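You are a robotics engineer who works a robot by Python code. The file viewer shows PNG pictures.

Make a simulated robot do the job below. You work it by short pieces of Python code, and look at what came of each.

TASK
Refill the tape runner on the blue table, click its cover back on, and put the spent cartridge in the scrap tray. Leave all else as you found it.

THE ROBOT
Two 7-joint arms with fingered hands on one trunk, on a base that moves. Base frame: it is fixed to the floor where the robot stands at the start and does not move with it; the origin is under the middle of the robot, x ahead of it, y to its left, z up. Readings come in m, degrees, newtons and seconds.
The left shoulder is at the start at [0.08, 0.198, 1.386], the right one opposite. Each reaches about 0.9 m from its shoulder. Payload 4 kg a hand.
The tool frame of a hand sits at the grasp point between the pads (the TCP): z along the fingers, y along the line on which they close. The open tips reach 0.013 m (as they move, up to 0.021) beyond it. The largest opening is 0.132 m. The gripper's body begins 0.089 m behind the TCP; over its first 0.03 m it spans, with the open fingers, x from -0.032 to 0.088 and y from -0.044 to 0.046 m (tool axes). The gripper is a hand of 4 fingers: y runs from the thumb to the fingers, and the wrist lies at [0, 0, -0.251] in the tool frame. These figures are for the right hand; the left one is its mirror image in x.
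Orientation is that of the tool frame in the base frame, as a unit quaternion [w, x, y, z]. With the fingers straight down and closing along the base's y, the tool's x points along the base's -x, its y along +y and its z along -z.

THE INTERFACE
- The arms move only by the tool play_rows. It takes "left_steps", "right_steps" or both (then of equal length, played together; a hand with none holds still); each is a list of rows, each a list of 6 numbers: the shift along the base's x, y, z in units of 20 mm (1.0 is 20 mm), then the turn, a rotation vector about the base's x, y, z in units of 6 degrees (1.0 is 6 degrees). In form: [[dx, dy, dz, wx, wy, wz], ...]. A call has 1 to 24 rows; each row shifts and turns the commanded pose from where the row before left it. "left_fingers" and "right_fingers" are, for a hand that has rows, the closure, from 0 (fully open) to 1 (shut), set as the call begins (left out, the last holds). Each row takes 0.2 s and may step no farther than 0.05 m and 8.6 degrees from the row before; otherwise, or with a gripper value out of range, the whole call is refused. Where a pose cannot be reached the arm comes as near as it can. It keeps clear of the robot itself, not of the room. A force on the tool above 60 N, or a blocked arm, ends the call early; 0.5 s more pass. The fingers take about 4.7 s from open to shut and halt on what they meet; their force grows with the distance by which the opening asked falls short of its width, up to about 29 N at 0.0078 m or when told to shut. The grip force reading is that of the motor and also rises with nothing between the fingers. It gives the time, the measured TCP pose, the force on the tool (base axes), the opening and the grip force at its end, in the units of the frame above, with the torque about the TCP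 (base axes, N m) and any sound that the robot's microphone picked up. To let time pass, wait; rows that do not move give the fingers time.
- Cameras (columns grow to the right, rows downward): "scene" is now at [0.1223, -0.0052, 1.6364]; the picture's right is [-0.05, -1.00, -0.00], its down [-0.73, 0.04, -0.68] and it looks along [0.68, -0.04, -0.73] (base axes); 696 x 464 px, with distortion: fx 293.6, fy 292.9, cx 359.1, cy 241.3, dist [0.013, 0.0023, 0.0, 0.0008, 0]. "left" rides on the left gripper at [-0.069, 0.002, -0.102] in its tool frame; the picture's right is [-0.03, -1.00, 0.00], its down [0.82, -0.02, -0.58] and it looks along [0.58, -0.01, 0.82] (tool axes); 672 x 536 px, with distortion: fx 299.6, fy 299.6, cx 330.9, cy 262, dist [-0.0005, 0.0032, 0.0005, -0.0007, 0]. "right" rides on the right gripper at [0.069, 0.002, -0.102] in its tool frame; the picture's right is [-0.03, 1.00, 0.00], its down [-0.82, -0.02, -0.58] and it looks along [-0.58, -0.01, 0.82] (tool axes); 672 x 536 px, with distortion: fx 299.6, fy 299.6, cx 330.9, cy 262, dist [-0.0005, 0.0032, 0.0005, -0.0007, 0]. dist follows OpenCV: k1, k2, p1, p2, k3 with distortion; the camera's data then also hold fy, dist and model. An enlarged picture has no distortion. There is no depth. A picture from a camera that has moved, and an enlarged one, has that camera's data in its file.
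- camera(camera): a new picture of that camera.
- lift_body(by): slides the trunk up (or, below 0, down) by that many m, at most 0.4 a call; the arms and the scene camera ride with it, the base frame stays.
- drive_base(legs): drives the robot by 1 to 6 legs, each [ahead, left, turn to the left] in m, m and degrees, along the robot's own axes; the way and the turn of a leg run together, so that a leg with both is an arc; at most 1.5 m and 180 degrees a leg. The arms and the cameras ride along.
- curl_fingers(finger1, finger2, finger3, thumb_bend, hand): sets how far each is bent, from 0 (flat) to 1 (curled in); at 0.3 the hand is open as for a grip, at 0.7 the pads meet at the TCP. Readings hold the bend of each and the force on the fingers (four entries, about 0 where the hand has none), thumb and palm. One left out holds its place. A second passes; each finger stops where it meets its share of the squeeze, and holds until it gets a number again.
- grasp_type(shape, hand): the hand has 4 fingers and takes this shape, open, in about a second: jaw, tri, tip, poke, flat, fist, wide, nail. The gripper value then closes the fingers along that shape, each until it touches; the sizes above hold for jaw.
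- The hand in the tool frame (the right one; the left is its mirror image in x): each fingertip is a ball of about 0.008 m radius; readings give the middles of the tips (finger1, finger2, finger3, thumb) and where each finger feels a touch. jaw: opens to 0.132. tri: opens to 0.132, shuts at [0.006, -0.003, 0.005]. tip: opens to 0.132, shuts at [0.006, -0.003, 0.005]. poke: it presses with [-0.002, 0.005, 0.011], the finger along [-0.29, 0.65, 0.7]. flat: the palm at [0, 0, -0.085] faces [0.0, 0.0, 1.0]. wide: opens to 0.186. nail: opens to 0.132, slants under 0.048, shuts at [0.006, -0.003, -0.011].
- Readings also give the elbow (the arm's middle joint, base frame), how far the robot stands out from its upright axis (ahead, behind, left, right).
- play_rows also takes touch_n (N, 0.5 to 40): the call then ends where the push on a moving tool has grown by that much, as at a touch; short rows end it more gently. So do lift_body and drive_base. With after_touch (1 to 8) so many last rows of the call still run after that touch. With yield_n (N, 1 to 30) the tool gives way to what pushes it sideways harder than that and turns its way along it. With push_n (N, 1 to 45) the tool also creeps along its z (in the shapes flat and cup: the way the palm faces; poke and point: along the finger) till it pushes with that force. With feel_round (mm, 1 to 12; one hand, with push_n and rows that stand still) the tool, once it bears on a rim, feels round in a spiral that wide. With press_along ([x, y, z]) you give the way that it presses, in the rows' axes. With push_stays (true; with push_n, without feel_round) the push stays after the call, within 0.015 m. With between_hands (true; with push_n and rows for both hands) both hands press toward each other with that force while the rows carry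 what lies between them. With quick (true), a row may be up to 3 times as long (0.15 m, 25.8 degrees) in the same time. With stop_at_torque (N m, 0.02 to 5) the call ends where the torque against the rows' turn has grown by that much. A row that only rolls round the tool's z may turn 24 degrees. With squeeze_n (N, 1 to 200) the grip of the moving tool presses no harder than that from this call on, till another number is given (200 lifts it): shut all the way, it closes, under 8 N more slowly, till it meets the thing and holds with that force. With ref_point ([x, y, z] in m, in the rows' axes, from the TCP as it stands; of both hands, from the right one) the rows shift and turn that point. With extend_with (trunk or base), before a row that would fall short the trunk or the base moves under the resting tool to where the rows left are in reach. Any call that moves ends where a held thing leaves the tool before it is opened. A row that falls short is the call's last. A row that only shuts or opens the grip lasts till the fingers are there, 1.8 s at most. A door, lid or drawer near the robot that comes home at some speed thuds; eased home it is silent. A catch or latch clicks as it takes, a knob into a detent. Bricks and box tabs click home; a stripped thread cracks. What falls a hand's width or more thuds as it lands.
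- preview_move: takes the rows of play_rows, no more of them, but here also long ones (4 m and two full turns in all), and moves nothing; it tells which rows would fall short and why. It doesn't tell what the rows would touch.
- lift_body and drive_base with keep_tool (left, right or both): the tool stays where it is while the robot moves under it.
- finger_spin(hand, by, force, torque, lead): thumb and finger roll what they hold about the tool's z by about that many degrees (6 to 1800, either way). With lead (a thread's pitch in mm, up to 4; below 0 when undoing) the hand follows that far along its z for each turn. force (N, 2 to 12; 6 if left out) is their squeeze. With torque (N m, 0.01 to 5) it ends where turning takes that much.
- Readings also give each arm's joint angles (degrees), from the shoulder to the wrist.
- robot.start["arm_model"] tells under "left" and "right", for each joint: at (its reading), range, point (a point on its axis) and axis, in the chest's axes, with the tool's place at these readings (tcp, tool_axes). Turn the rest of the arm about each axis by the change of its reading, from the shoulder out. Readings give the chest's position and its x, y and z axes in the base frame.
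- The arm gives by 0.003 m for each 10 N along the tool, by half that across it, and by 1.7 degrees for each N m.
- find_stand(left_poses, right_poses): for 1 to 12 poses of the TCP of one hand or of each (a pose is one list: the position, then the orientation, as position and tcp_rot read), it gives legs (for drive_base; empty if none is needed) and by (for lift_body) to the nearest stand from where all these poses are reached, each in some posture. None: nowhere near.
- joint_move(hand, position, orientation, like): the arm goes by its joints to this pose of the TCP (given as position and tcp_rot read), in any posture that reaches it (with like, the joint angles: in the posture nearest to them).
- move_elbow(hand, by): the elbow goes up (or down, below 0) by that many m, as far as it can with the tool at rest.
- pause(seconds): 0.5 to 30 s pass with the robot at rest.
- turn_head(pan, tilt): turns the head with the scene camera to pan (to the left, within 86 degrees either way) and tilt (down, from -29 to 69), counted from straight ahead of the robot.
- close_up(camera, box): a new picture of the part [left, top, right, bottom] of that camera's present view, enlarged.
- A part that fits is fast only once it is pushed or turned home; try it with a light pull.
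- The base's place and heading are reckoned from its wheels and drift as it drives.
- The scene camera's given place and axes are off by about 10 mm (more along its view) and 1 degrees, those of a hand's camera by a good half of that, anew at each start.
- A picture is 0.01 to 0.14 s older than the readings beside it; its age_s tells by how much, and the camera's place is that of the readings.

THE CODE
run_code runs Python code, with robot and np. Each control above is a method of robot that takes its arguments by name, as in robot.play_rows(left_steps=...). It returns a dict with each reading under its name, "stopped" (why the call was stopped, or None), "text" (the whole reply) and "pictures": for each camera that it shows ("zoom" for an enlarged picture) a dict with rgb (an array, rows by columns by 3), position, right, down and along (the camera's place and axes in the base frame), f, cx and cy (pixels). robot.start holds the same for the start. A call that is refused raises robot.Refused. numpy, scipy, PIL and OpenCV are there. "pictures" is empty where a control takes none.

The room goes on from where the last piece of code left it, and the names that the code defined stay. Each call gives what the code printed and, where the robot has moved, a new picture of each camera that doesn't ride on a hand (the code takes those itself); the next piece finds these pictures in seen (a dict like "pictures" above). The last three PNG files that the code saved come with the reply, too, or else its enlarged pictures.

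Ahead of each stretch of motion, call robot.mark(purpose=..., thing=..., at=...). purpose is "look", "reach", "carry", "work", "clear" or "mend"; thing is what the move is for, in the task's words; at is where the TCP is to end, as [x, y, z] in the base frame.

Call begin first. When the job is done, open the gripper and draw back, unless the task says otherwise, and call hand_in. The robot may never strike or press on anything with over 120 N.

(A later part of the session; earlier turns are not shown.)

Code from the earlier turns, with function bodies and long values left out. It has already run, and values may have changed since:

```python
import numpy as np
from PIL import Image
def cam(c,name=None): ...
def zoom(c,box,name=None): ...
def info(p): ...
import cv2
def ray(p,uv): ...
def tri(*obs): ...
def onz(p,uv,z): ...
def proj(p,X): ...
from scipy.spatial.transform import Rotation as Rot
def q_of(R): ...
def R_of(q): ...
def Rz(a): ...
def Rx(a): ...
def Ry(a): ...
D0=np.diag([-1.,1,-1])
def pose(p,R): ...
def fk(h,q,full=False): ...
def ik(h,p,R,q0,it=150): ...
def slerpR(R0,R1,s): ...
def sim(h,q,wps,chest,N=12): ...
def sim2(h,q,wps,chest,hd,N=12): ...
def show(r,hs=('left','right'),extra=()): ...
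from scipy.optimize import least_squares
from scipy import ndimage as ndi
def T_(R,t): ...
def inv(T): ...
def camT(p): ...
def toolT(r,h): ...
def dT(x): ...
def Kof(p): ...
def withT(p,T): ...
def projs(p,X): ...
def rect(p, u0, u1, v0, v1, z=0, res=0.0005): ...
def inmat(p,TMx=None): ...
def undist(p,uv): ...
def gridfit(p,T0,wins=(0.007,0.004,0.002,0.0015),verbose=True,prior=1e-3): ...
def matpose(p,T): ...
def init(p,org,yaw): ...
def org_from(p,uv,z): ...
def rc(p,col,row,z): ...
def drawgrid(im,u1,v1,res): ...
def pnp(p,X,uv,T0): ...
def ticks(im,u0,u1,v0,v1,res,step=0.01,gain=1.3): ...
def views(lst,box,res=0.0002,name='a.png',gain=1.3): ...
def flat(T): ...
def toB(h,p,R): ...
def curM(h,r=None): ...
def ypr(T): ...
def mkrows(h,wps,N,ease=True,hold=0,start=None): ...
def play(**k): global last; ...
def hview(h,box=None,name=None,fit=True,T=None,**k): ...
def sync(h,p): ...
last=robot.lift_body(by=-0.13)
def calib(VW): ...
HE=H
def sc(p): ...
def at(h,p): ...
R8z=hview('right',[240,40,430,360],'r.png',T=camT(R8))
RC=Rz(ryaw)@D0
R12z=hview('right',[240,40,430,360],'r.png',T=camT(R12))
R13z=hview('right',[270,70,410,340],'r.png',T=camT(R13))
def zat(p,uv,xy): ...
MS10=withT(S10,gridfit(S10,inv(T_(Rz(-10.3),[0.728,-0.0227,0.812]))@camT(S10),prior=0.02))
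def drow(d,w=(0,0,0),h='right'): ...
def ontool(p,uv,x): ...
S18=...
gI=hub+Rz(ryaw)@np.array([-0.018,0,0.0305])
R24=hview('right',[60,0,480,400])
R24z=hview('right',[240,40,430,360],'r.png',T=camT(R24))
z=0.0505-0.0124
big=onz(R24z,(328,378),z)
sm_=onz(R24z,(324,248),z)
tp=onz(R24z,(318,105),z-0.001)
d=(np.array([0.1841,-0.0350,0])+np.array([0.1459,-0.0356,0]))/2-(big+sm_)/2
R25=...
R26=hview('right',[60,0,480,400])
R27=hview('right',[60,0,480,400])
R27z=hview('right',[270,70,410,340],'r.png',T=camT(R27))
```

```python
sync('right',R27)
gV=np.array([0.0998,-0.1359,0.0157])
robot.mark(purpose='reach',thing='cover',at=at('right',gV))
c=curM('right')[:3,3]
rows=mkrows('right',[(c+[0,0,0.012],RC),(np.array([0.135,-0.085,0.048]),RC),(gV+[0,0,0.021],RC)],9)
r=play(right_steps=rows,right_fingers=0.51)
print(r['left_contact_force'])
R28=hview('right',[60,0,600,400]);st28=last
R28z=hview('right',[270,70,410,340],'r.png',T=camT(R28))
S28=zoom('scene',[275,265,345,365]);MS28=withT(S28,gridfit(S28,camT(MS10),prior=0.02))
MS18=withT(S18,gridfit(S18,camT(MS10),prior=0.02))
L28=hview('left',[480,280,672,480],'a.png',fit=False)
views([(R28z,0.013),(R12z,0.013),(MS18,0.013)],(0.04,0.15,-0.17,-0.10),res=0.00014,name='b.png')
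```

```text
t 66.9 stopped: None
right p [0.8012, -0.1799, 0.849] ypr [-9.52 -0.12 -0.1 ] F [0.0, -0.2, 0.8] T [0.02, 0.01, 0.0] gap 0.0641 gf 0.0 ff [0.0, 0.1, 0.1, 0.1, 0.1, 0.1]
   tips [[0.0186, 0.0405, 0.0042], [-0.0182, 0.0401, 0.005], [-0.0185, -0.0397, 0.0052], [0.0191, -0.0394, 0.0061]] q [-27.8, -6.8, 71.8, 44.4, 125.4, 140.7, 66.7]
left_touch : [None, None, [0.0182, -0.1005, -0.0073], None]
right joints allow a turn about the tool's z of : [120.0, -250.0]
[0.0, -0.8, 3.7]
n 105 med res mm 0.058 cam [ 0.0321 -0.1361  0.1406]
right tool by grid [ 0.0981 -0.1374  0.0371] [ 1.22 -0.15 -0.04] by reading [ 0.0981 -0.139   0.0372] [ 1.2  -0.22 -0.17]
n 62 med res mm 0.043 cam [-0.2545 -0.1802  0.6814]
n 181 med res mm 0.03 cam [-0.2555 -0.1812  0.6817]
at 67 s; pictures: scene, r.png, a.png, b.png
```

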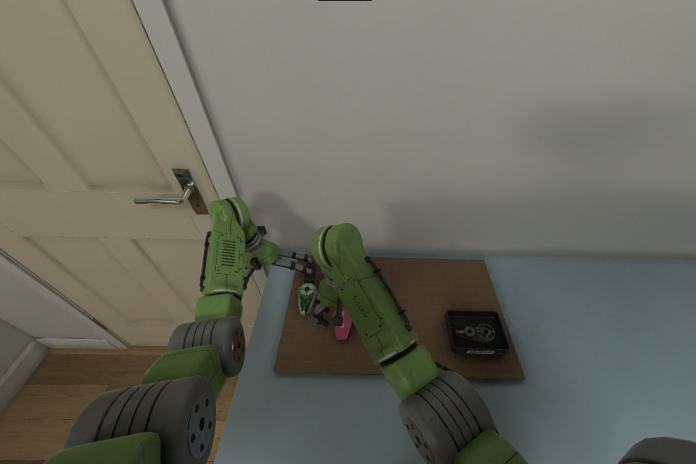

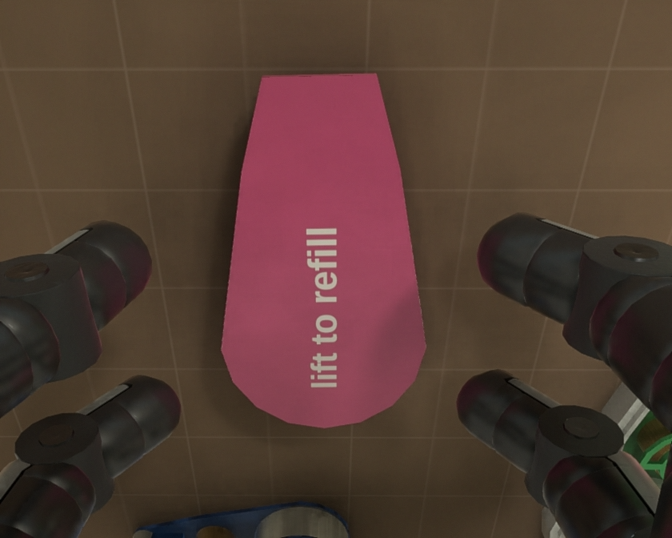

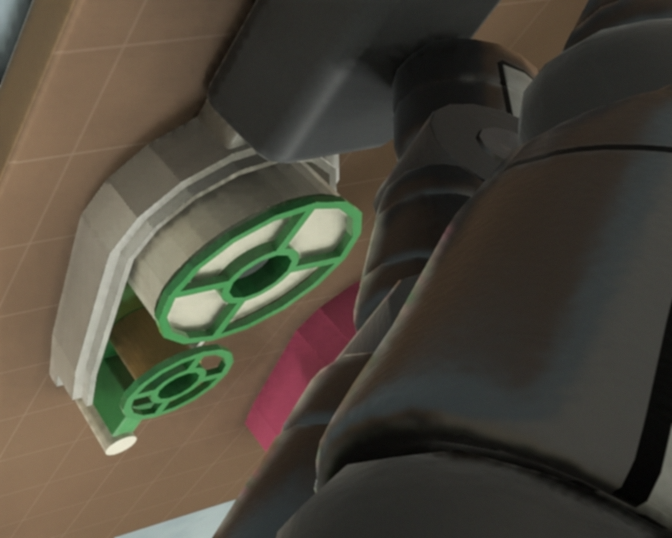

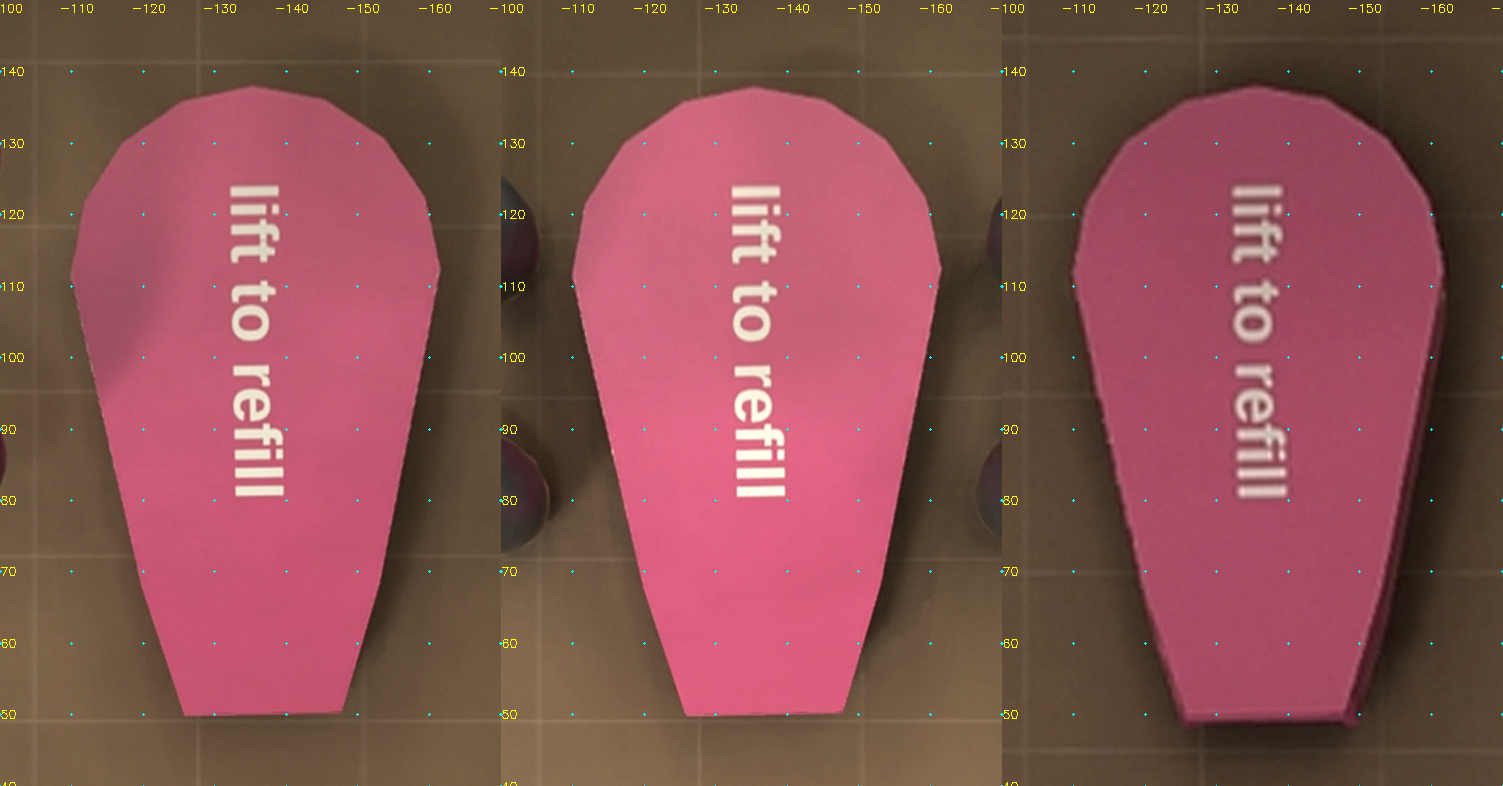

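```python
sync('right',R28)
r=play(right_steps=mkrows('right',[(np.array([0.0998,-0.1362,0.0158]),RC)],5))
R29=hview('right',[60,0,600,400]);sync('right',R29)
d=np.array([0.100,-0.1359,0.0154])-curM('right')[:3,3];print(d)
if np.abs(d).max()<0.003:
    r=play(right_steps=[drow(d*0.8)]+[[0]*6]*4,right_fingers=1.0,squeeze_n=16)
    R30=hview('right',[60,0,600,400]);st30=last
    R30z=hview('right',[240,40,430,360],'r.png',T=camT(R30))
```

```text
t 68.5 stopped: None
right p [0.8036, -0.1788, 0.828] ypr [-9.98 -0.02 -0.23] F [-0.4, -0.3, 0.0] T [-0.02, 0.01, 0.0] gap 0.0641 gf 0.0 ff [0.0, 0.0, 0.1, 0.0, 0.0, 0.0]
   tips [[0.0186, 0.0405, 0.0042], [-0.0182, 0.0401, 0.005], [-0.0185, -0.0397, 0.0052], [0.0191, -0.0394, 0.0061]] q [-27.7, -5.4, 66.9, 45.9, 128.0, 136.9, 69.9]
left_touch : [None, None, [0.0178, -0.0997, -0.0064], None]
right joints allow a turn about the tool's z of : [120.0, -250.0]
n 62 med res mm 0.057 cam [ 0.0351 -0.1342  0.1189]
right tool by grid [ 0.1008 -0.1363  0.0153] [ 0.74 -0.04 -0.24] by reading [ 0.1002 -0.1358  0.0161] [ 0.75 -0.04 -0.16]
[-0.0008  0.0004  0.0001]
t 70.9 stopped: None
right p [0.8038, -0.1776, 0.8278] ypr [-9.98 -0.02 -0.23] F [0.5, -0.1, -0.5] T [0.01, -0.03, 0.01] gap 0.0388 gf 15.8 ff [13.2, 14.6, 13.7, 0.0, 13.5, 0.1]
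   tips [[0.0179, 0.0244, 0.0038], [-0.0183, 0.0304, 0.0051], [-0.0179, -0.0284, 0.0048], [0.0195, -0.0246, 0.0059]] q [-27.8, -5.4, 66.9, 45.8, 128.0, 137.0, 69.9]
left_mean force : [-0.12, -0.26, 2.3]
left_touch : [None, None, [0.0177, -0.1009, -0.0063], None]
right_mean force : [-0.35, -0.04, 0.38]
right_touch : [[0.0173, 0.0198, 0.0044], [-0.0171, 0.025, 0.005], [-0.0164, -0.0237, 0.005], [0.0177, -0.0196, 0.0051]]
right joints allow a turn about the tool's z of : [120.0, -250.0]
n 60 med res mm 0.049 cam [ 0.035  -0.1335  0.1194]
right tool by grid [ 0.1007 -0.1355  0.0157] [ 0.73 -0.02 -0.17] by reading [ 0.1008 -0.1351  0.0151] [ 0.74 -0.04 -0.24]
at 71 s; pictures: scene, r.png
```

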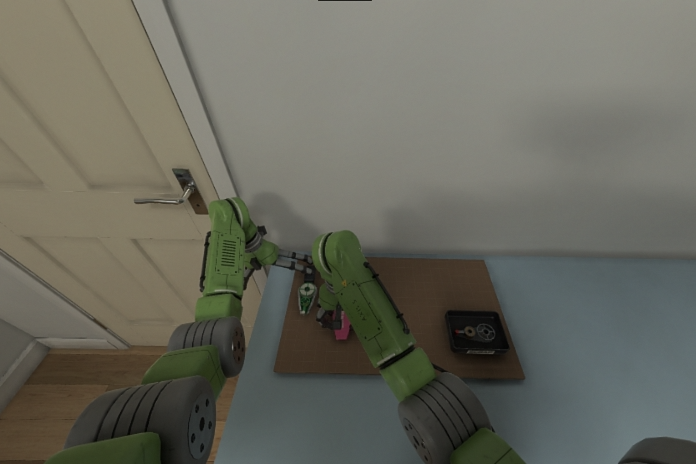

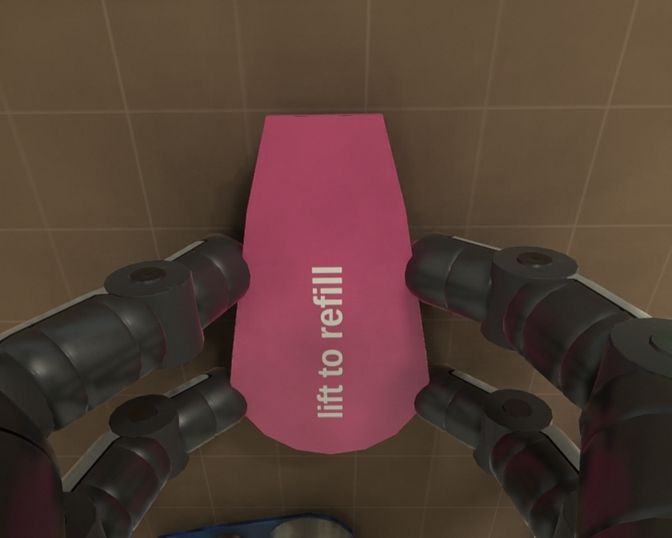

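```python
sync('right',R30)
ang=np.radians(np.arange(-90,91,22.5))
OUT=np.array([(-0.0618,-0.011),(-0.0437,-0.0167)]+[(0.0258*np.cos(a_),0.0258*np.sin(a_)) for a_ in ang]+[(-0.0437,0.0167),(-0.0618,0.011)])
def overlay(lst,box,res,name):
    ims=[]
    for p,z,c,y in lst:
        im=ticks(rect(p,*box,z=z,res=res),*box,res,gain=1.5)
        P=OUT@Rz(y)[:2,:2].T+np.array(c[:2]);px=np.c_[(box[3]-P[:,1])/res,(box[1]-P[:,0])/res]
        cv2.polylines(im,[np.round(px*16).astype(np.int32)],True,(0,0,255),1,cv2.LINE_AA,4);ims.append(im)
    Image.fromarray(np.hstack(ims)).save(name)
S30=zoom('scene',[275,265,345,365]);MS30=withT(S30,gridfit(S30,camT(MS18),prior=0.02))
hub2=np.array([0.1848,-0.0347,0]);y2=2.0
overlay([(R27z,0.0083,hub2,y2),(MS30,0.0083,hub2,y2),(R13z,0.0083,(0.1837,-0.035),0.55),(R8z,0.0217,(0.1837,-0.035),0.55)],(0.11,0.22,-0.066,-0.004),0.00012,'b.png')
```

```text
n 61 med res mm 0.033 cam [-0.2538 -0.1802  0.6816]
at 71 s; pictures: none, as the robot has not moved
```

View /workdir/runs/start0/b.png

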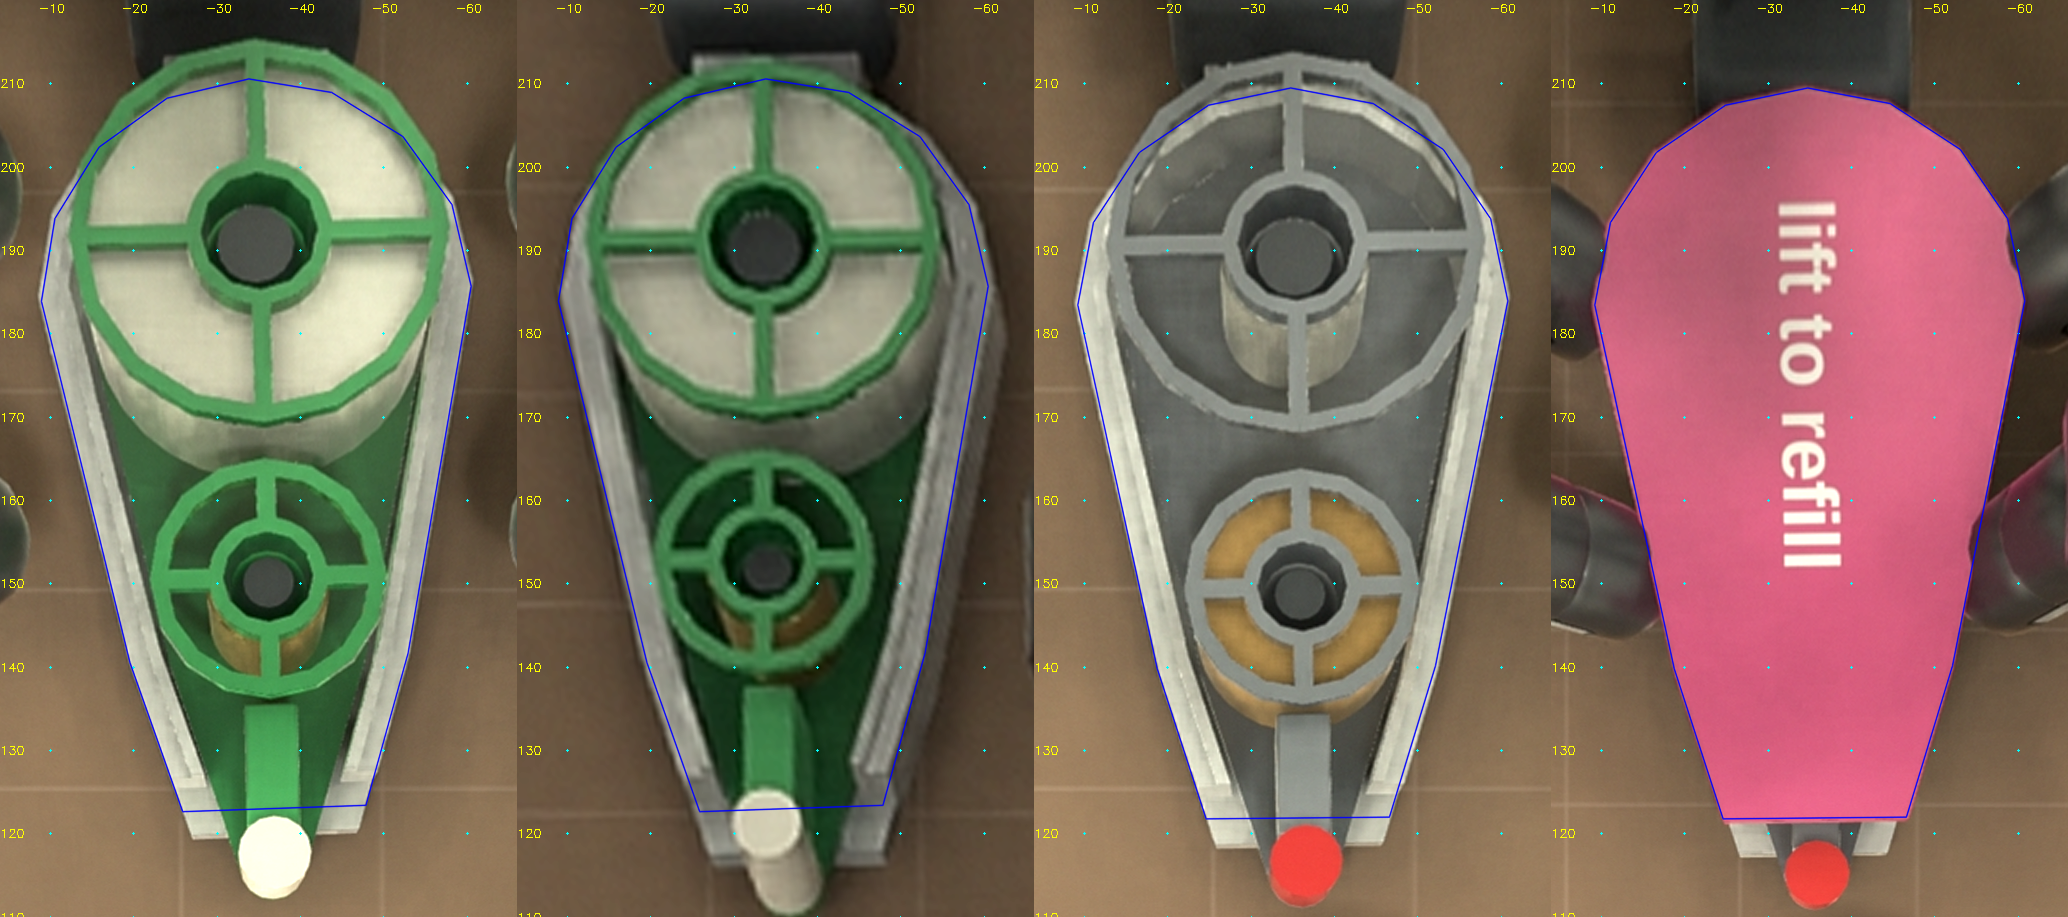

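```python
y2=1.6
gP=hub2+Rz(y2)@np.array([-0.0115,0,0.0244])
robot.mark(purpose='carry',thing='cover',at=at('right',gP))
c=curM('right')[:3,3];RP=Rz(y2)@D0
rows=mkrows('right',[(c+[0.002,0.002,0.018],RC),(np.array([0.135,-0.085,0.050]),RP),(gP+[0,-0.001,0.0175],RP)],12)
r=play(right_steps=rows)
print(r['left_contact_force'])
R31=hview('right',[60,0,480,400]);st31=last
R31z=hview('right',[240,40,430,360],'r.png',T=camT(R31))
L31=hview('left',[480,280,672,480],'a.png',fit=False)
def coverfit(p,x0,OUTL=OUT,dof=(0,1,2,3,4,5)):
    im=p['rgb'].astype(np.float32)+1;pk=(im[...,0]+0.5*im[...,2])/(1.5*im[...,1]);x=np.array(x0,float)
    def TT(x): return T_(Rot.from_euler('ZYX',x[3:],degrees=True).as_matrix(),x[:3])
    for w in (0.003,0.0012):
        T=TT(x);obs=[]
        for A,B in zip(OUTL,np.roll(OUTL,-1,0)):
            L=np.linalg.norm(B-A);t=(B-A)/L;nn=np.array([t[1],-t[0]])
            for s in np.arange(0.001,L-0.001,0.001):
                P=A+t*s
                if abs(P[1])>0.012 and (abs(P[0]+0.030)<0.010 or abs(P[0]-0.007)<0.009): continue
                off=np.arange(-w,w,0.00005);X=np.c_[P+off[:,None]*nn,0*off]@T[:3,:3].T+T[:3,3]
                uv=projs(p,X).astype(np.float32);v=cv2.remap(pk,uv[None,:,0],uv[None,:,1],cv2.INTER_LINEAR)[0]
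                g=ndi.gaussian_filter1d(v,3,order=1,mode='nearest');k=np.argmin(g)
                if v[:5].mean()-v[-5:].mean()>0.35: obs.append((*uv[k],*P,*nn))
        obs=np.array(obs);xy=undist(p,obs[:,:2]);dirs=np.c_[xy,np.ones(len(xy))]
        def res(y):
            xx=x.copy();xx[list(dof)]=y;C=inv(TT(xx))@camT(p);d=dirs@C[:3,:3].T;X=C[:3,3]-d*(C[2,3]/d[:,2])[:,None]
            return ((X[:,:2]-obs[:,2:4])*obs[:,4:6]).sum(1)*1000
        so=least_squares(res,x[list(dof)],loss='cauchy',f_scale=0.15,x_scale=np.array([.001,.001,.001,1,1,1])[list(dof)]);x[list(dof)]=so.x
    print(len(obs),round(np.median(np.abs(so.fun)),3),x);return x
coverfit(R12z,[0.112,-0.1357,0.013,1,0,0]);coverfit(R8z,[0.1837,-0.035,0.0217,.5,0,0]);coverfit(R30z,[0.112,-0.1357,0.013,1,0,0])
Tt=camT(R31)@inv(HE['right'])
coverfit(R31z,[Tt[0,3]+0.0115,Tt[1,3],Tt[2,3]-0.0027,y2,0,0]);xc=coverfit(R31z,[Tt[0,3]+0.0115,Tt[1,3],Tt[2,3]-0.0027,y2,0,0],dof=(0,1,3))
overlay([(R31z,0.002,hub2,y2),(R27z,0.002,hub2,2.0),(MS30,0.018,hub2,y2),(R27z,0.018,hub2,2.0)],(0.108,0.22,-0.066,-0.004),0.00012,'b.png')
```

```text
t 73.8 stopped: None
right p [0.8937, -0.0927, 0.8552] ypr [-9.06  0.24  0.1 ] F [0.4, -0.4, -0.9] T [-0.06, 0.03, 0.03] gap 0.0388 gf 15.8 ff [13.2, 14.5, 13.8, 0.1, 13.5, 0.0]
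   tips [[0.0179, 0.0244, 0.0038], [-0.0183, 0.0304, 0.0051], [-0.0179, -0.0284, 0.0048], [0.0195, -0.0246, 0.0059]] q [-32.3, 32.2, 41.7, 27.3, 135.6, 126.1, 80.8]
left_touch : [None, None, [0.0188, -0.1004, -0.0051], None]
right_touch : [[0.0166, 0.0209, 0.0035], [-0.0175, 0.0251, 0.0045], [-0.0172, -0.0235, 0.0048], [0.0173, -0.0187, 0.0051]]
right joints allow a turn about the tool's z of : [100.0, -260.0]
[0.1, -0.7, 4.3]
n 43 med res mm 0.046 cam [ 0.1075 -0.0346  0.1464]
right tool by grid [ 0.1728 -0.0352  0.0424] [1.65 0.23 0.07] by reading [ 0.1733 -0.0354  0.0432] [1.66 0.24 0.16]
136 0.054 [ 0.1115 -0.136   0.0144  0.7184  0.8096  0.4802]
136 0.055 [ 0.183  -0.0351  0.0232  0.52    0.3655  0.8421]
135 0.059 [ 0.1113 -0.1354  0.0154  0.0422  0.3021  0.7194]
136 0.063 [ 0.1837 -0.0349  0.0417  0.9509 -0.1867  1.1466]
105 0.152 [ 0.1839 -0.0351  0.0397  0.6689  0.      0.    ]
at 74 s; pictures: scene, r.png, a.png
```

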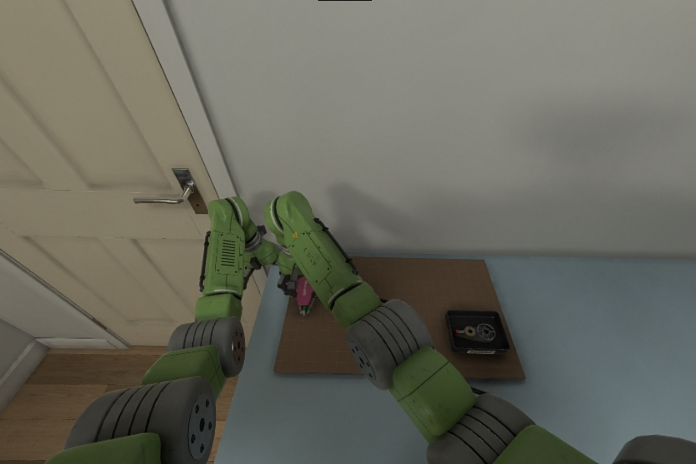

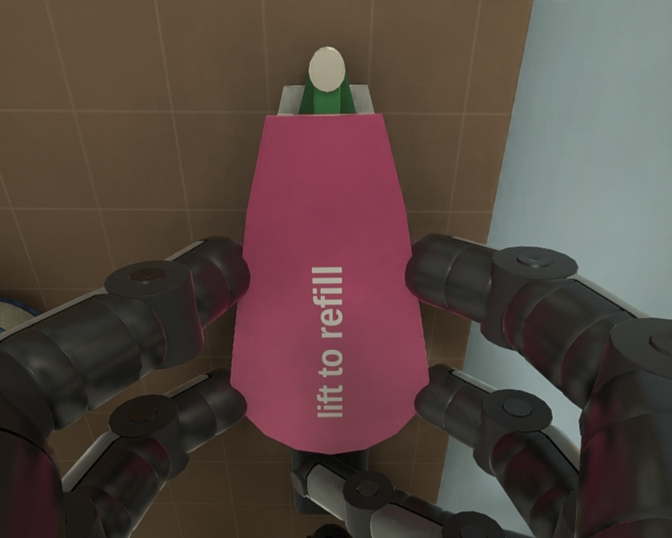

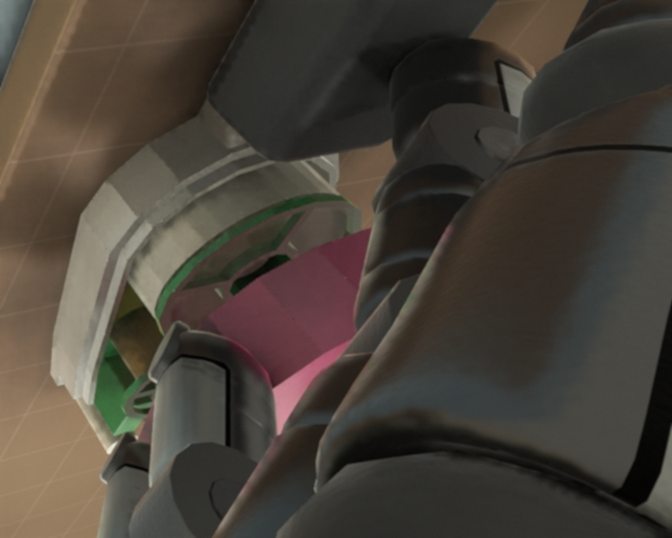

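View /workdir/runs/start0/b.png

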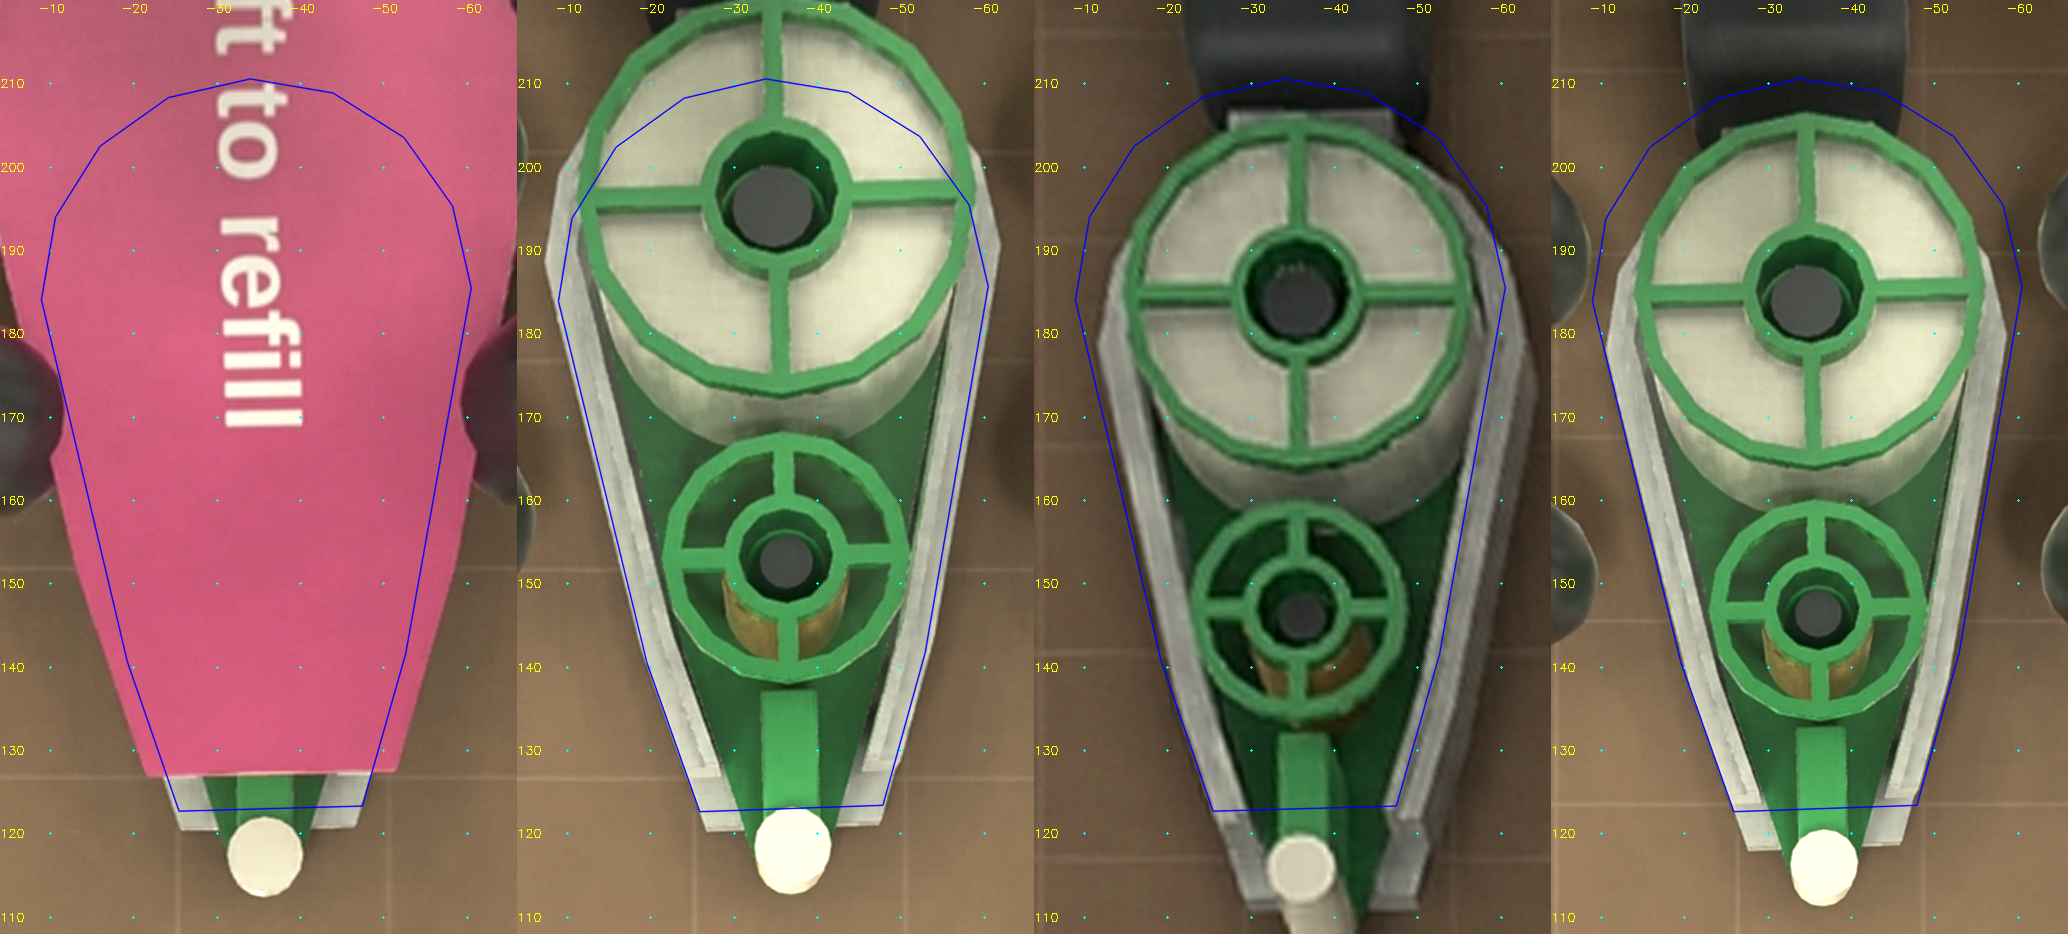

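```python
R31n=hview('right',[290,60,380,125],T=camT(R31))
R31t=hview('right',[300,290,380,360],T=camT(R31))
b1=(0.112,0.128,-0.054,-0.018);b2=(0.208,0.268,-0.054,-0.014)
top=np.hstack([ticks(rect(p,*b1,z=0.002,res=0.00008),*b1,0.00008,step=0.005,gain=1.6) for p in (R31n,R27z,R8z,R13z)])
bot=np.hstack([ticks(rect(p,*b2,z=0.015,res=0.00009),*b2,0.00009,step=0.005,gain=2.2) for p in (R31t,R27,R8z,MS30)])
w=min(top.shape[1],bot.shape[1]);Image.fromarray(np.vstack([bot[:,:w],top[:,:w]])).save('c.png')
```

```text
at 74 s; pictures: c.png
```

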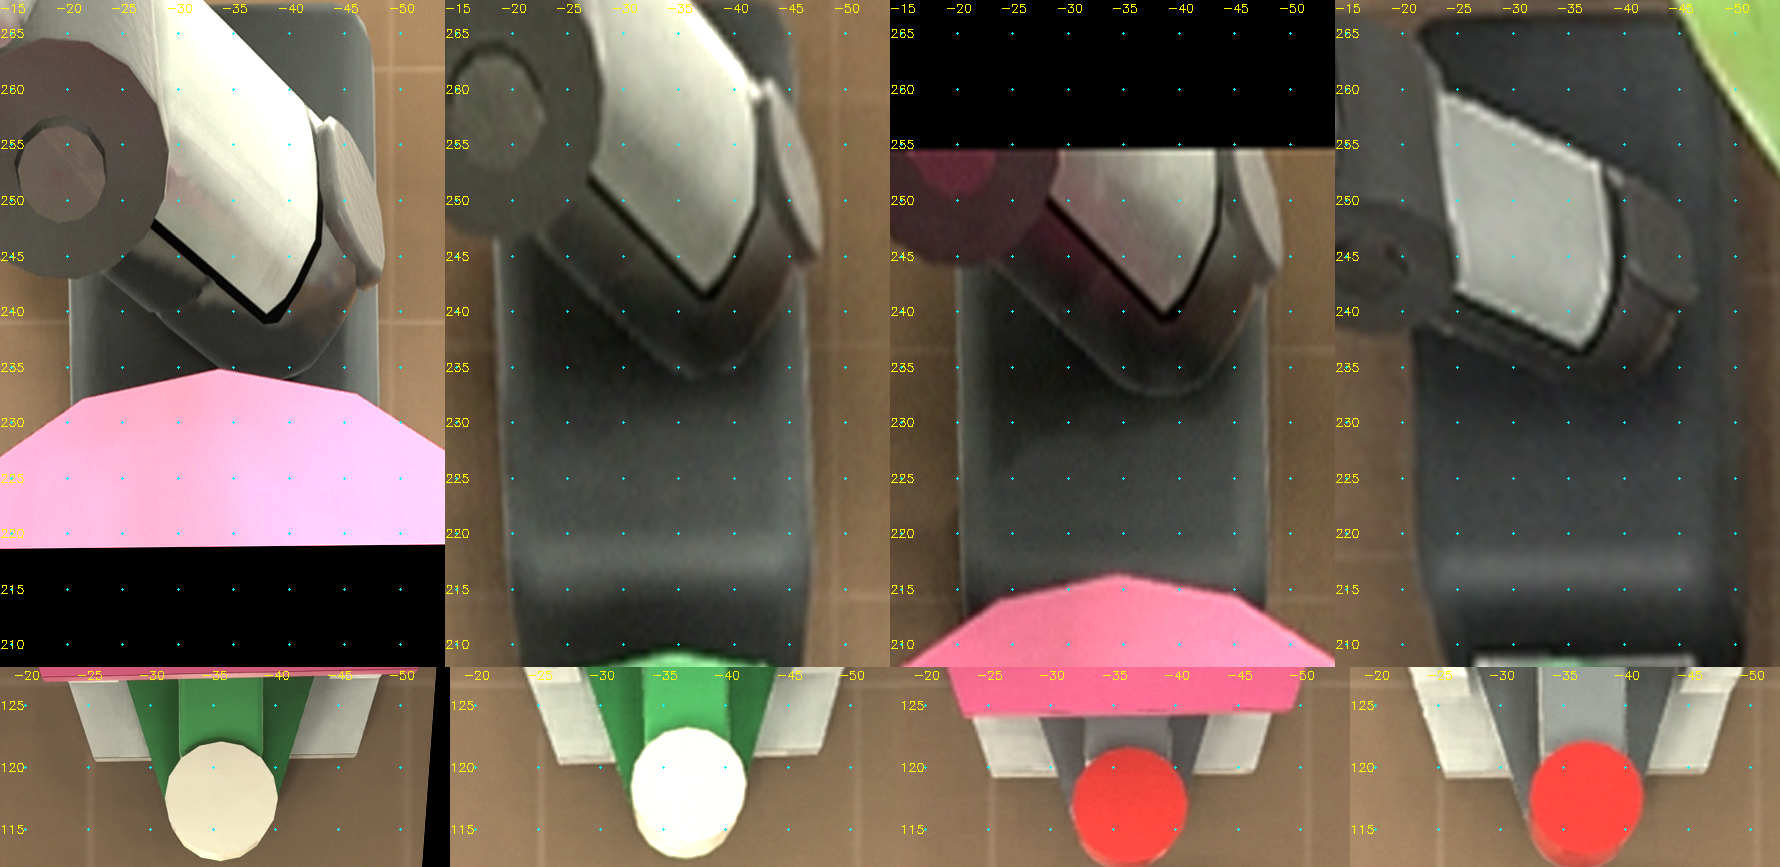

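```python
sync('right',R31)
r=play(right_steps=[drow((0.0003,-0.0002,-0.003),(-0.1,-0.15,-0.3))]+[drow((0,0,-z/1000)) for z in (4,4,2.5)])
R32=hview('right',[60,0,480,400]);st32=last
R32z=hview('right',[240,40,430,360],'r.png',T=camT(R32))
L32=hview('left',[480,280,672,480],'a.png',fit=False)
Tt=camT(R32)@inv(HE['right'])
xc=coverfit(R32z,[Tt[0,3]+0.0115,Tt[1,3],Tt[2,3]-0.001,0.7,0.4,0.8],dof=(0,1,2,3))
x8=coverfit(R8z,[0.183,-0.035,0.023,0.5,0.4,0.8],dof=(0,1,2,3))
print('to go',x8[:4]+[0.0012,-0.0001,0,0.1]-xc[:4])
```

```text
t 75.1 stopped: None
right p [0.8934, -0.0937, 0.8386] ypr [-9.52  0.25  0.21] F [0.0, -0.7, -0.5] T [-0.01, 0.0, 0.01] gap 0.0388 gf 16.1 ff [13.2, 14.6, 13.8, 0.1, 13.5, 0.0]
   tips [[0.0179, 0.0244, 0.0038], [-0.0183, 0.0304, 0.0051], [-0.0179, -0.0284, 0.0048], [0.0195, -0.0246, 0.0059]] q [-32.3, 32.1, 39.6, 28.1, 136.9, 124.0, 82.5]
left_touch : [None, None, [0.0176, -0.1006, -0.007], None]
right_touch : [[0.0163, 0.0197, 0.0034], [-0.0171, 0.0254, 0.0047], [-0.0172, -0.0243, 0.0041], [0.0173, -0.0198, 0.0054]]
right joints allow a turn about the tool's z of : [90.0, -260.0]
n 38 med res mm 0.05 cam [ 0.1075 -0.0345  0.1332]
right tool by grid [ 0.1729 -0.0356  0.0293] [1.17 0.15 0.11] by reading [ 0.1727 -0.0362  0.0258] [1.2  0.24 0.18]
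136 0.091 [ 0.1838 -0.0353  0.0288  0.4852  0.4     0.8   ]
136 0.066 [ 0.183  -0.0351  0.0232  0.5276  0.4     0.8   ]
to go [ 0.0004  0.0002 -0.0056  0.1423]
at 75 s; pictures: scene, r.png, a.png
```

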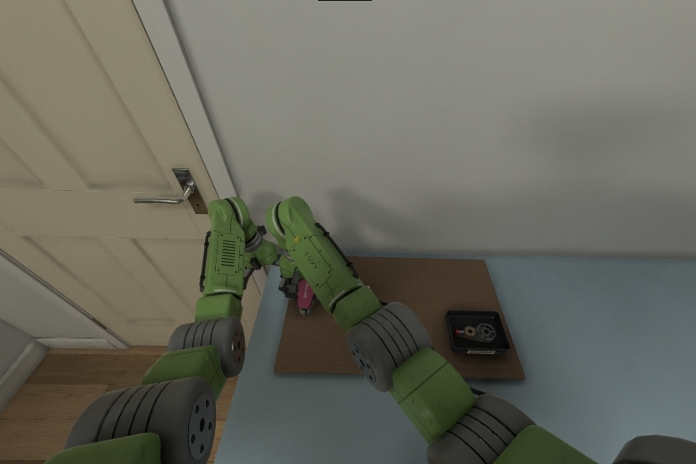

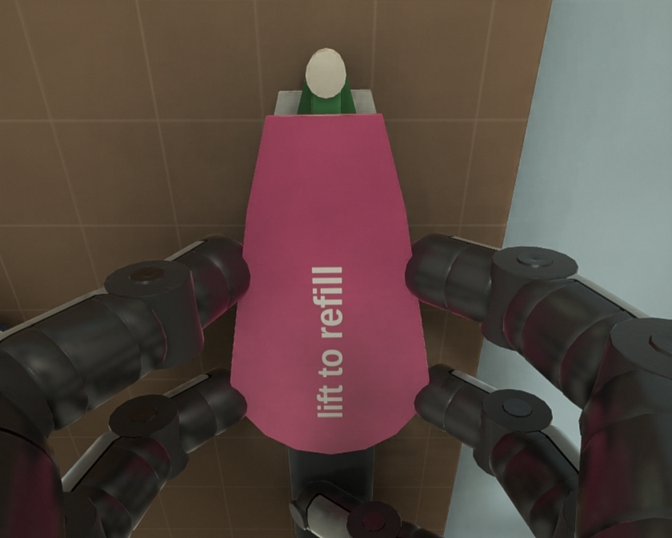

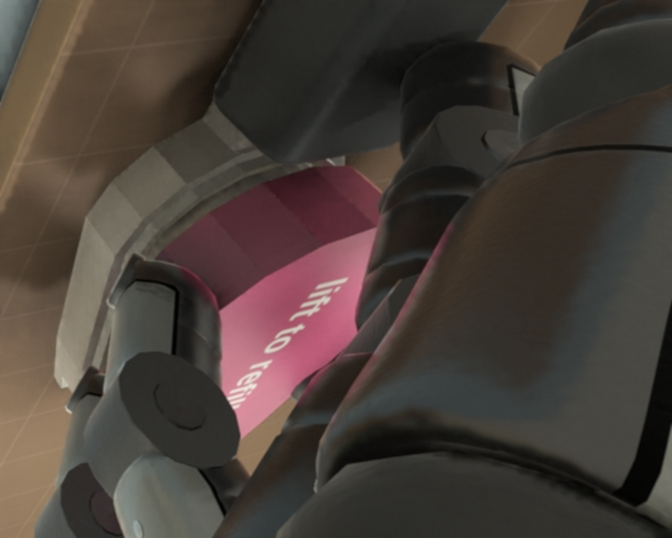

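```python
sync('right',R32)
robot.mark(purpose='work',thing='cover',at=at('right',gP))
r=play(right_steps=[drow((0.0003,0.0002,-0.001))]+[drow((0,0,-0.0011))]*7+[[0]*6]*2,touch_n=18)
print(r['left_contact_force'])
R33=hview('right',[60,0,480,400]);st33=last
R33z=hview('right',[240,40,430,360],'r.png',T=camT(R33))
L33=hview('left',[500,300,672,480],'a.png',fit=False)
Tt=camT(R33)@inv(HE['right'])
xc=coverfit(R33z,[Tt[0,3]+0.0115,Tt[1,3],Tt[2,3]-0.001,0.7,0.4,0.8],dof=(0,1,2,3))
print('to go',x8[:4]+[0.0012,-0.0001,0,0.1]-xc[:4])
```

```text
t 77.2 stopped: None
right p [0.8942, -0.0929, 0.8356] ypr [-9.52  0.25  0.21] F [-1.8, -1.8, 6.2] T [-0.03, 0.0, 0.0] gap 0.0388 gf 16.0 ff [14.3, 14.6, 14.3, 0.0, 16.2, 0.1]
   tips [[0.0179, 0.0244, 0.0038], [-0.0183, 0.0304, 0.0051], [-0.0179, -0.0284, 0.0048], [0.0181, -0.0247, 0.0056]] q [-32.2, 32.6, 38.3, 28.2, 137.6, 122.9, 83.2]
left_mean force : [0.5, 0.73, 1.87]
left_touch : [None, None, [0.0181, -0.1009, -0.0073], None]
right_mean force : [-0.83, -1.48, 5.79]
right_touch : [[0.0171, 0.0201, 0.0041], [-0.0171, 0.0251, 0.0053], [-0.0166, -0.0241, 0.0044], [0.017, -0.0199, 0.0048]]
right joints allow a turn about the tool's z of : [90.0, -260.0]
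heard : snap
[-0.3, 0.2, 1.7]
n 41 med res mm 0.037 cam [ 0.1079 -0.0345  0.1275]
right tool by grid [ 0.1732 -0.0355  0.0236] [1.14 0.18 0.19] by reading [ 0.1736 -0.0346  0.0263] [1.17 0.15 0.11]
136 0.087 [ 0.1843 -0.0353  0.0232  0.8118  0.4     0.8   ]
to go [-0.      0.0001  0.     -0.1843]
at 77 s; pictures: scene, r.png, a.png
```

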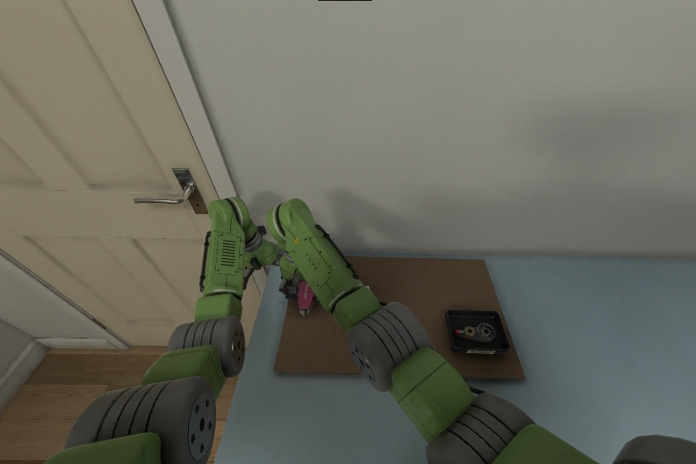

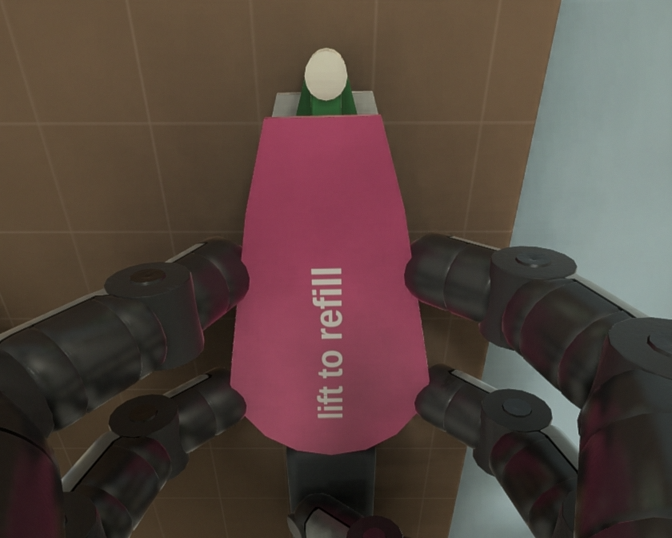

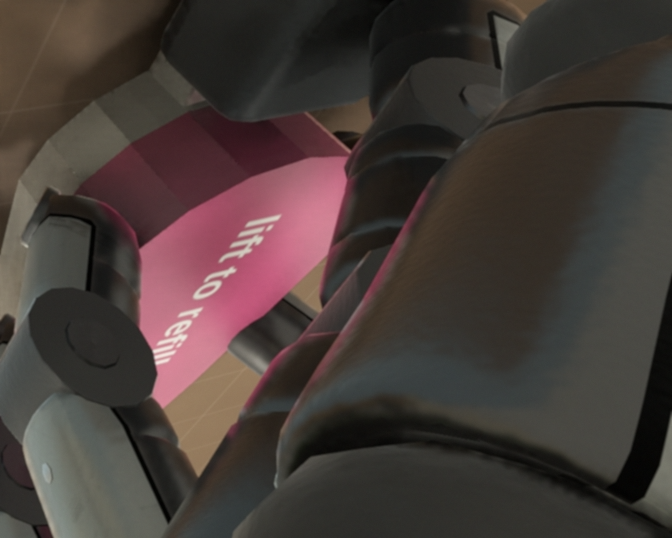

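```python
sync('right',R33)
r=play(right_steps=[drow((0,0,0.0018)),drow((0,0,0.0016)),drow((0,0,0.001))]+[[0]*6]*3)
R34=hview('right',[60,0,480,400]);st34=last
R34z=hview('right',[240,40,430,360],'r.png',T=camT(R34))
L34=hview('left',[500,300,672,480],'a.png',fit=False)
Tt=camT(R34)@inv(HE['right'])
xc=coverfit(R34z,[Tt[0,3]+0.0115,Tt[1,3],Tt[2,3]-0.001,0.7,0.4,0.8],dof=(0,1,2,3))
```

```text
t 78.5 stopped: None
right p [0.8941, -0.093, 0.836] ypr [-9.52  0.35  0.09] F [0.7, 0.7, -0.3] T [-0.02, 0.02, 0.0] gap 0.0385 gf 15.7 ff [14.0, 14.6, 14.1, 0.1, 15.3, 0.0]
   tips [[0.0179, 0.0247, 0.0047], [-0.0183, 0.0304, 0.0051], [-0.0179, -0.0284, 0.0048], [0.0178, -0.024, 0.0056]] q [-32.2, 32.3, 38.6, 28.3, 137.3, 123.3, 83.0]
left_mean force : [-0.14, 0.27, 2.01]
left_touch : [None, None, [0.0175, -0.101, -0.0071], None]
right_mean force : [0.37, -0.3, -0.01]
right_touch : [[0.0171, 0.0195, 0.005], [-0.0166, 0.0254, 0.0047], [-0.0175, -0.024, 0.0051], [0.0166, -0.0206, 0.0048]]
right joints allow a turn about the tool's z of : [90.0, -260.0]
n 42 med res mm 0.046 cam [ 0.1078 -0.0343  0.1279]
right tool by grid [ 0.1731 -0.0355  0.0239] [1.15 0.2  0.05] by reading [ 0.1731 -0.0356  0.024 ] [1.14 0.29 0.07]
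136 0.056 [ 0.1842 -0.0352  0.0232  0.7376  0.4     0.8   ]
at 79 s; pictures: scene, r.png, a.png
```

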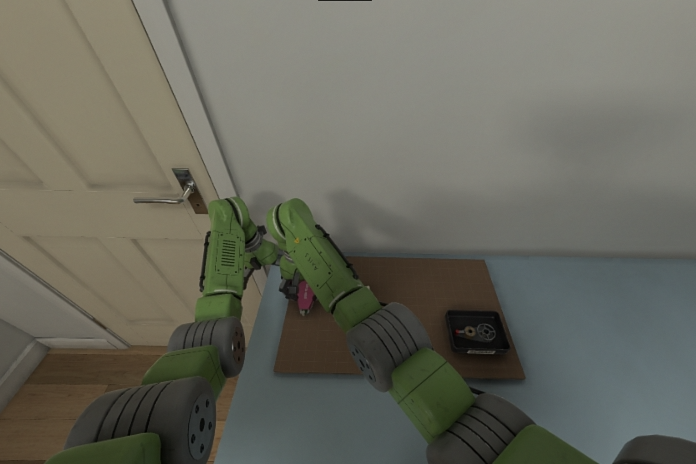

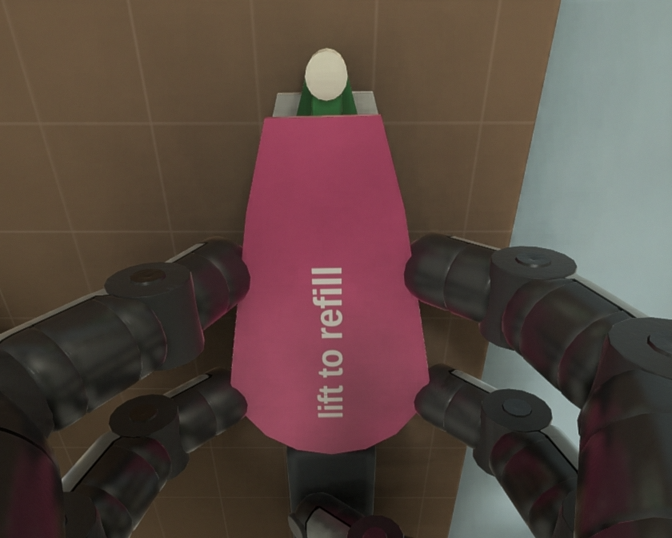

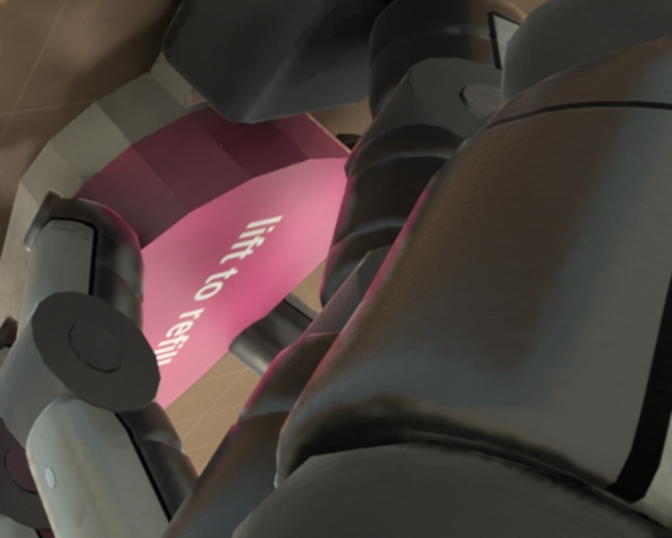

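```python
r=play(right_steps=[drow((0,0,0.0011))]*2+[[0]*6]*3)
R35=hview('right',[60,0,480,400]);st35=last
R35z=hview('right',[240,40,430,360],'r.png',T=camT(R35))
L35=hview('left',[500,300,672,480],'a.png',fit=False)
Tt=camT(R35)@inv(HE['right'])
xc=coverfit(R35z,[Tt[0,3]+0.0115,Tt[1,3],Tt[2,3]-0.001,0.7,0.4,0.8],dof=(0,1,2,3))
```

```text
t 79.8 stopped: None
right p [0.894, -0.0935, 0.8382] ypr [-9.52  0.25  0.21] F [1.5, -0.7, -2.0] T [0.02, 0.08, -0.02] gap 0.0384 gf 16.1 ff [14.3, 14.4, 13.6, 0.0, 15.0, 0.1]
   tips [[0.0179, 0.0247, 0.0047], [-0.0183, 0.0304, 0.0051], [-0.0179, -0.0284, 0.0048], [0.0178, -0.024, 0.0056]] q [-32.2, 32.4, 38.9, 28.2, 137.2, 123.6, 82.7]
left_mean force : [-0.02, -0.05, 3.1]
left_touch : [None, None, [0.0178, -0.1, -0.0076], None]
right_mean force : [0.37, 0.5, -2.33]
right_touch : [[0.0172, 0.0203, 0.0047], [-0.0161, 0.0251, 0.0046], [-0.0175, -0.0231, 0.0047], [0.0163, -0.02, 0.0047]]
right joints allow a turn about the tool's z of : [90.0, -260.0]
n 42 med res mm 0.043 cam [ 0.1079 -0.0344  0.1296]
right tool by grid [ 0.1731 -0.0355  0.0256] [1.17 0.27 0.08] by reading [ 0.1731 -0.0361  0.0262] [1.14 0.18 0.19]
136 0.073 [ 0.1842 -0.0351  0.0241  0.868   0.4     0.8   ]
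at 80 s; pictures: scene, r.png, a.png
```

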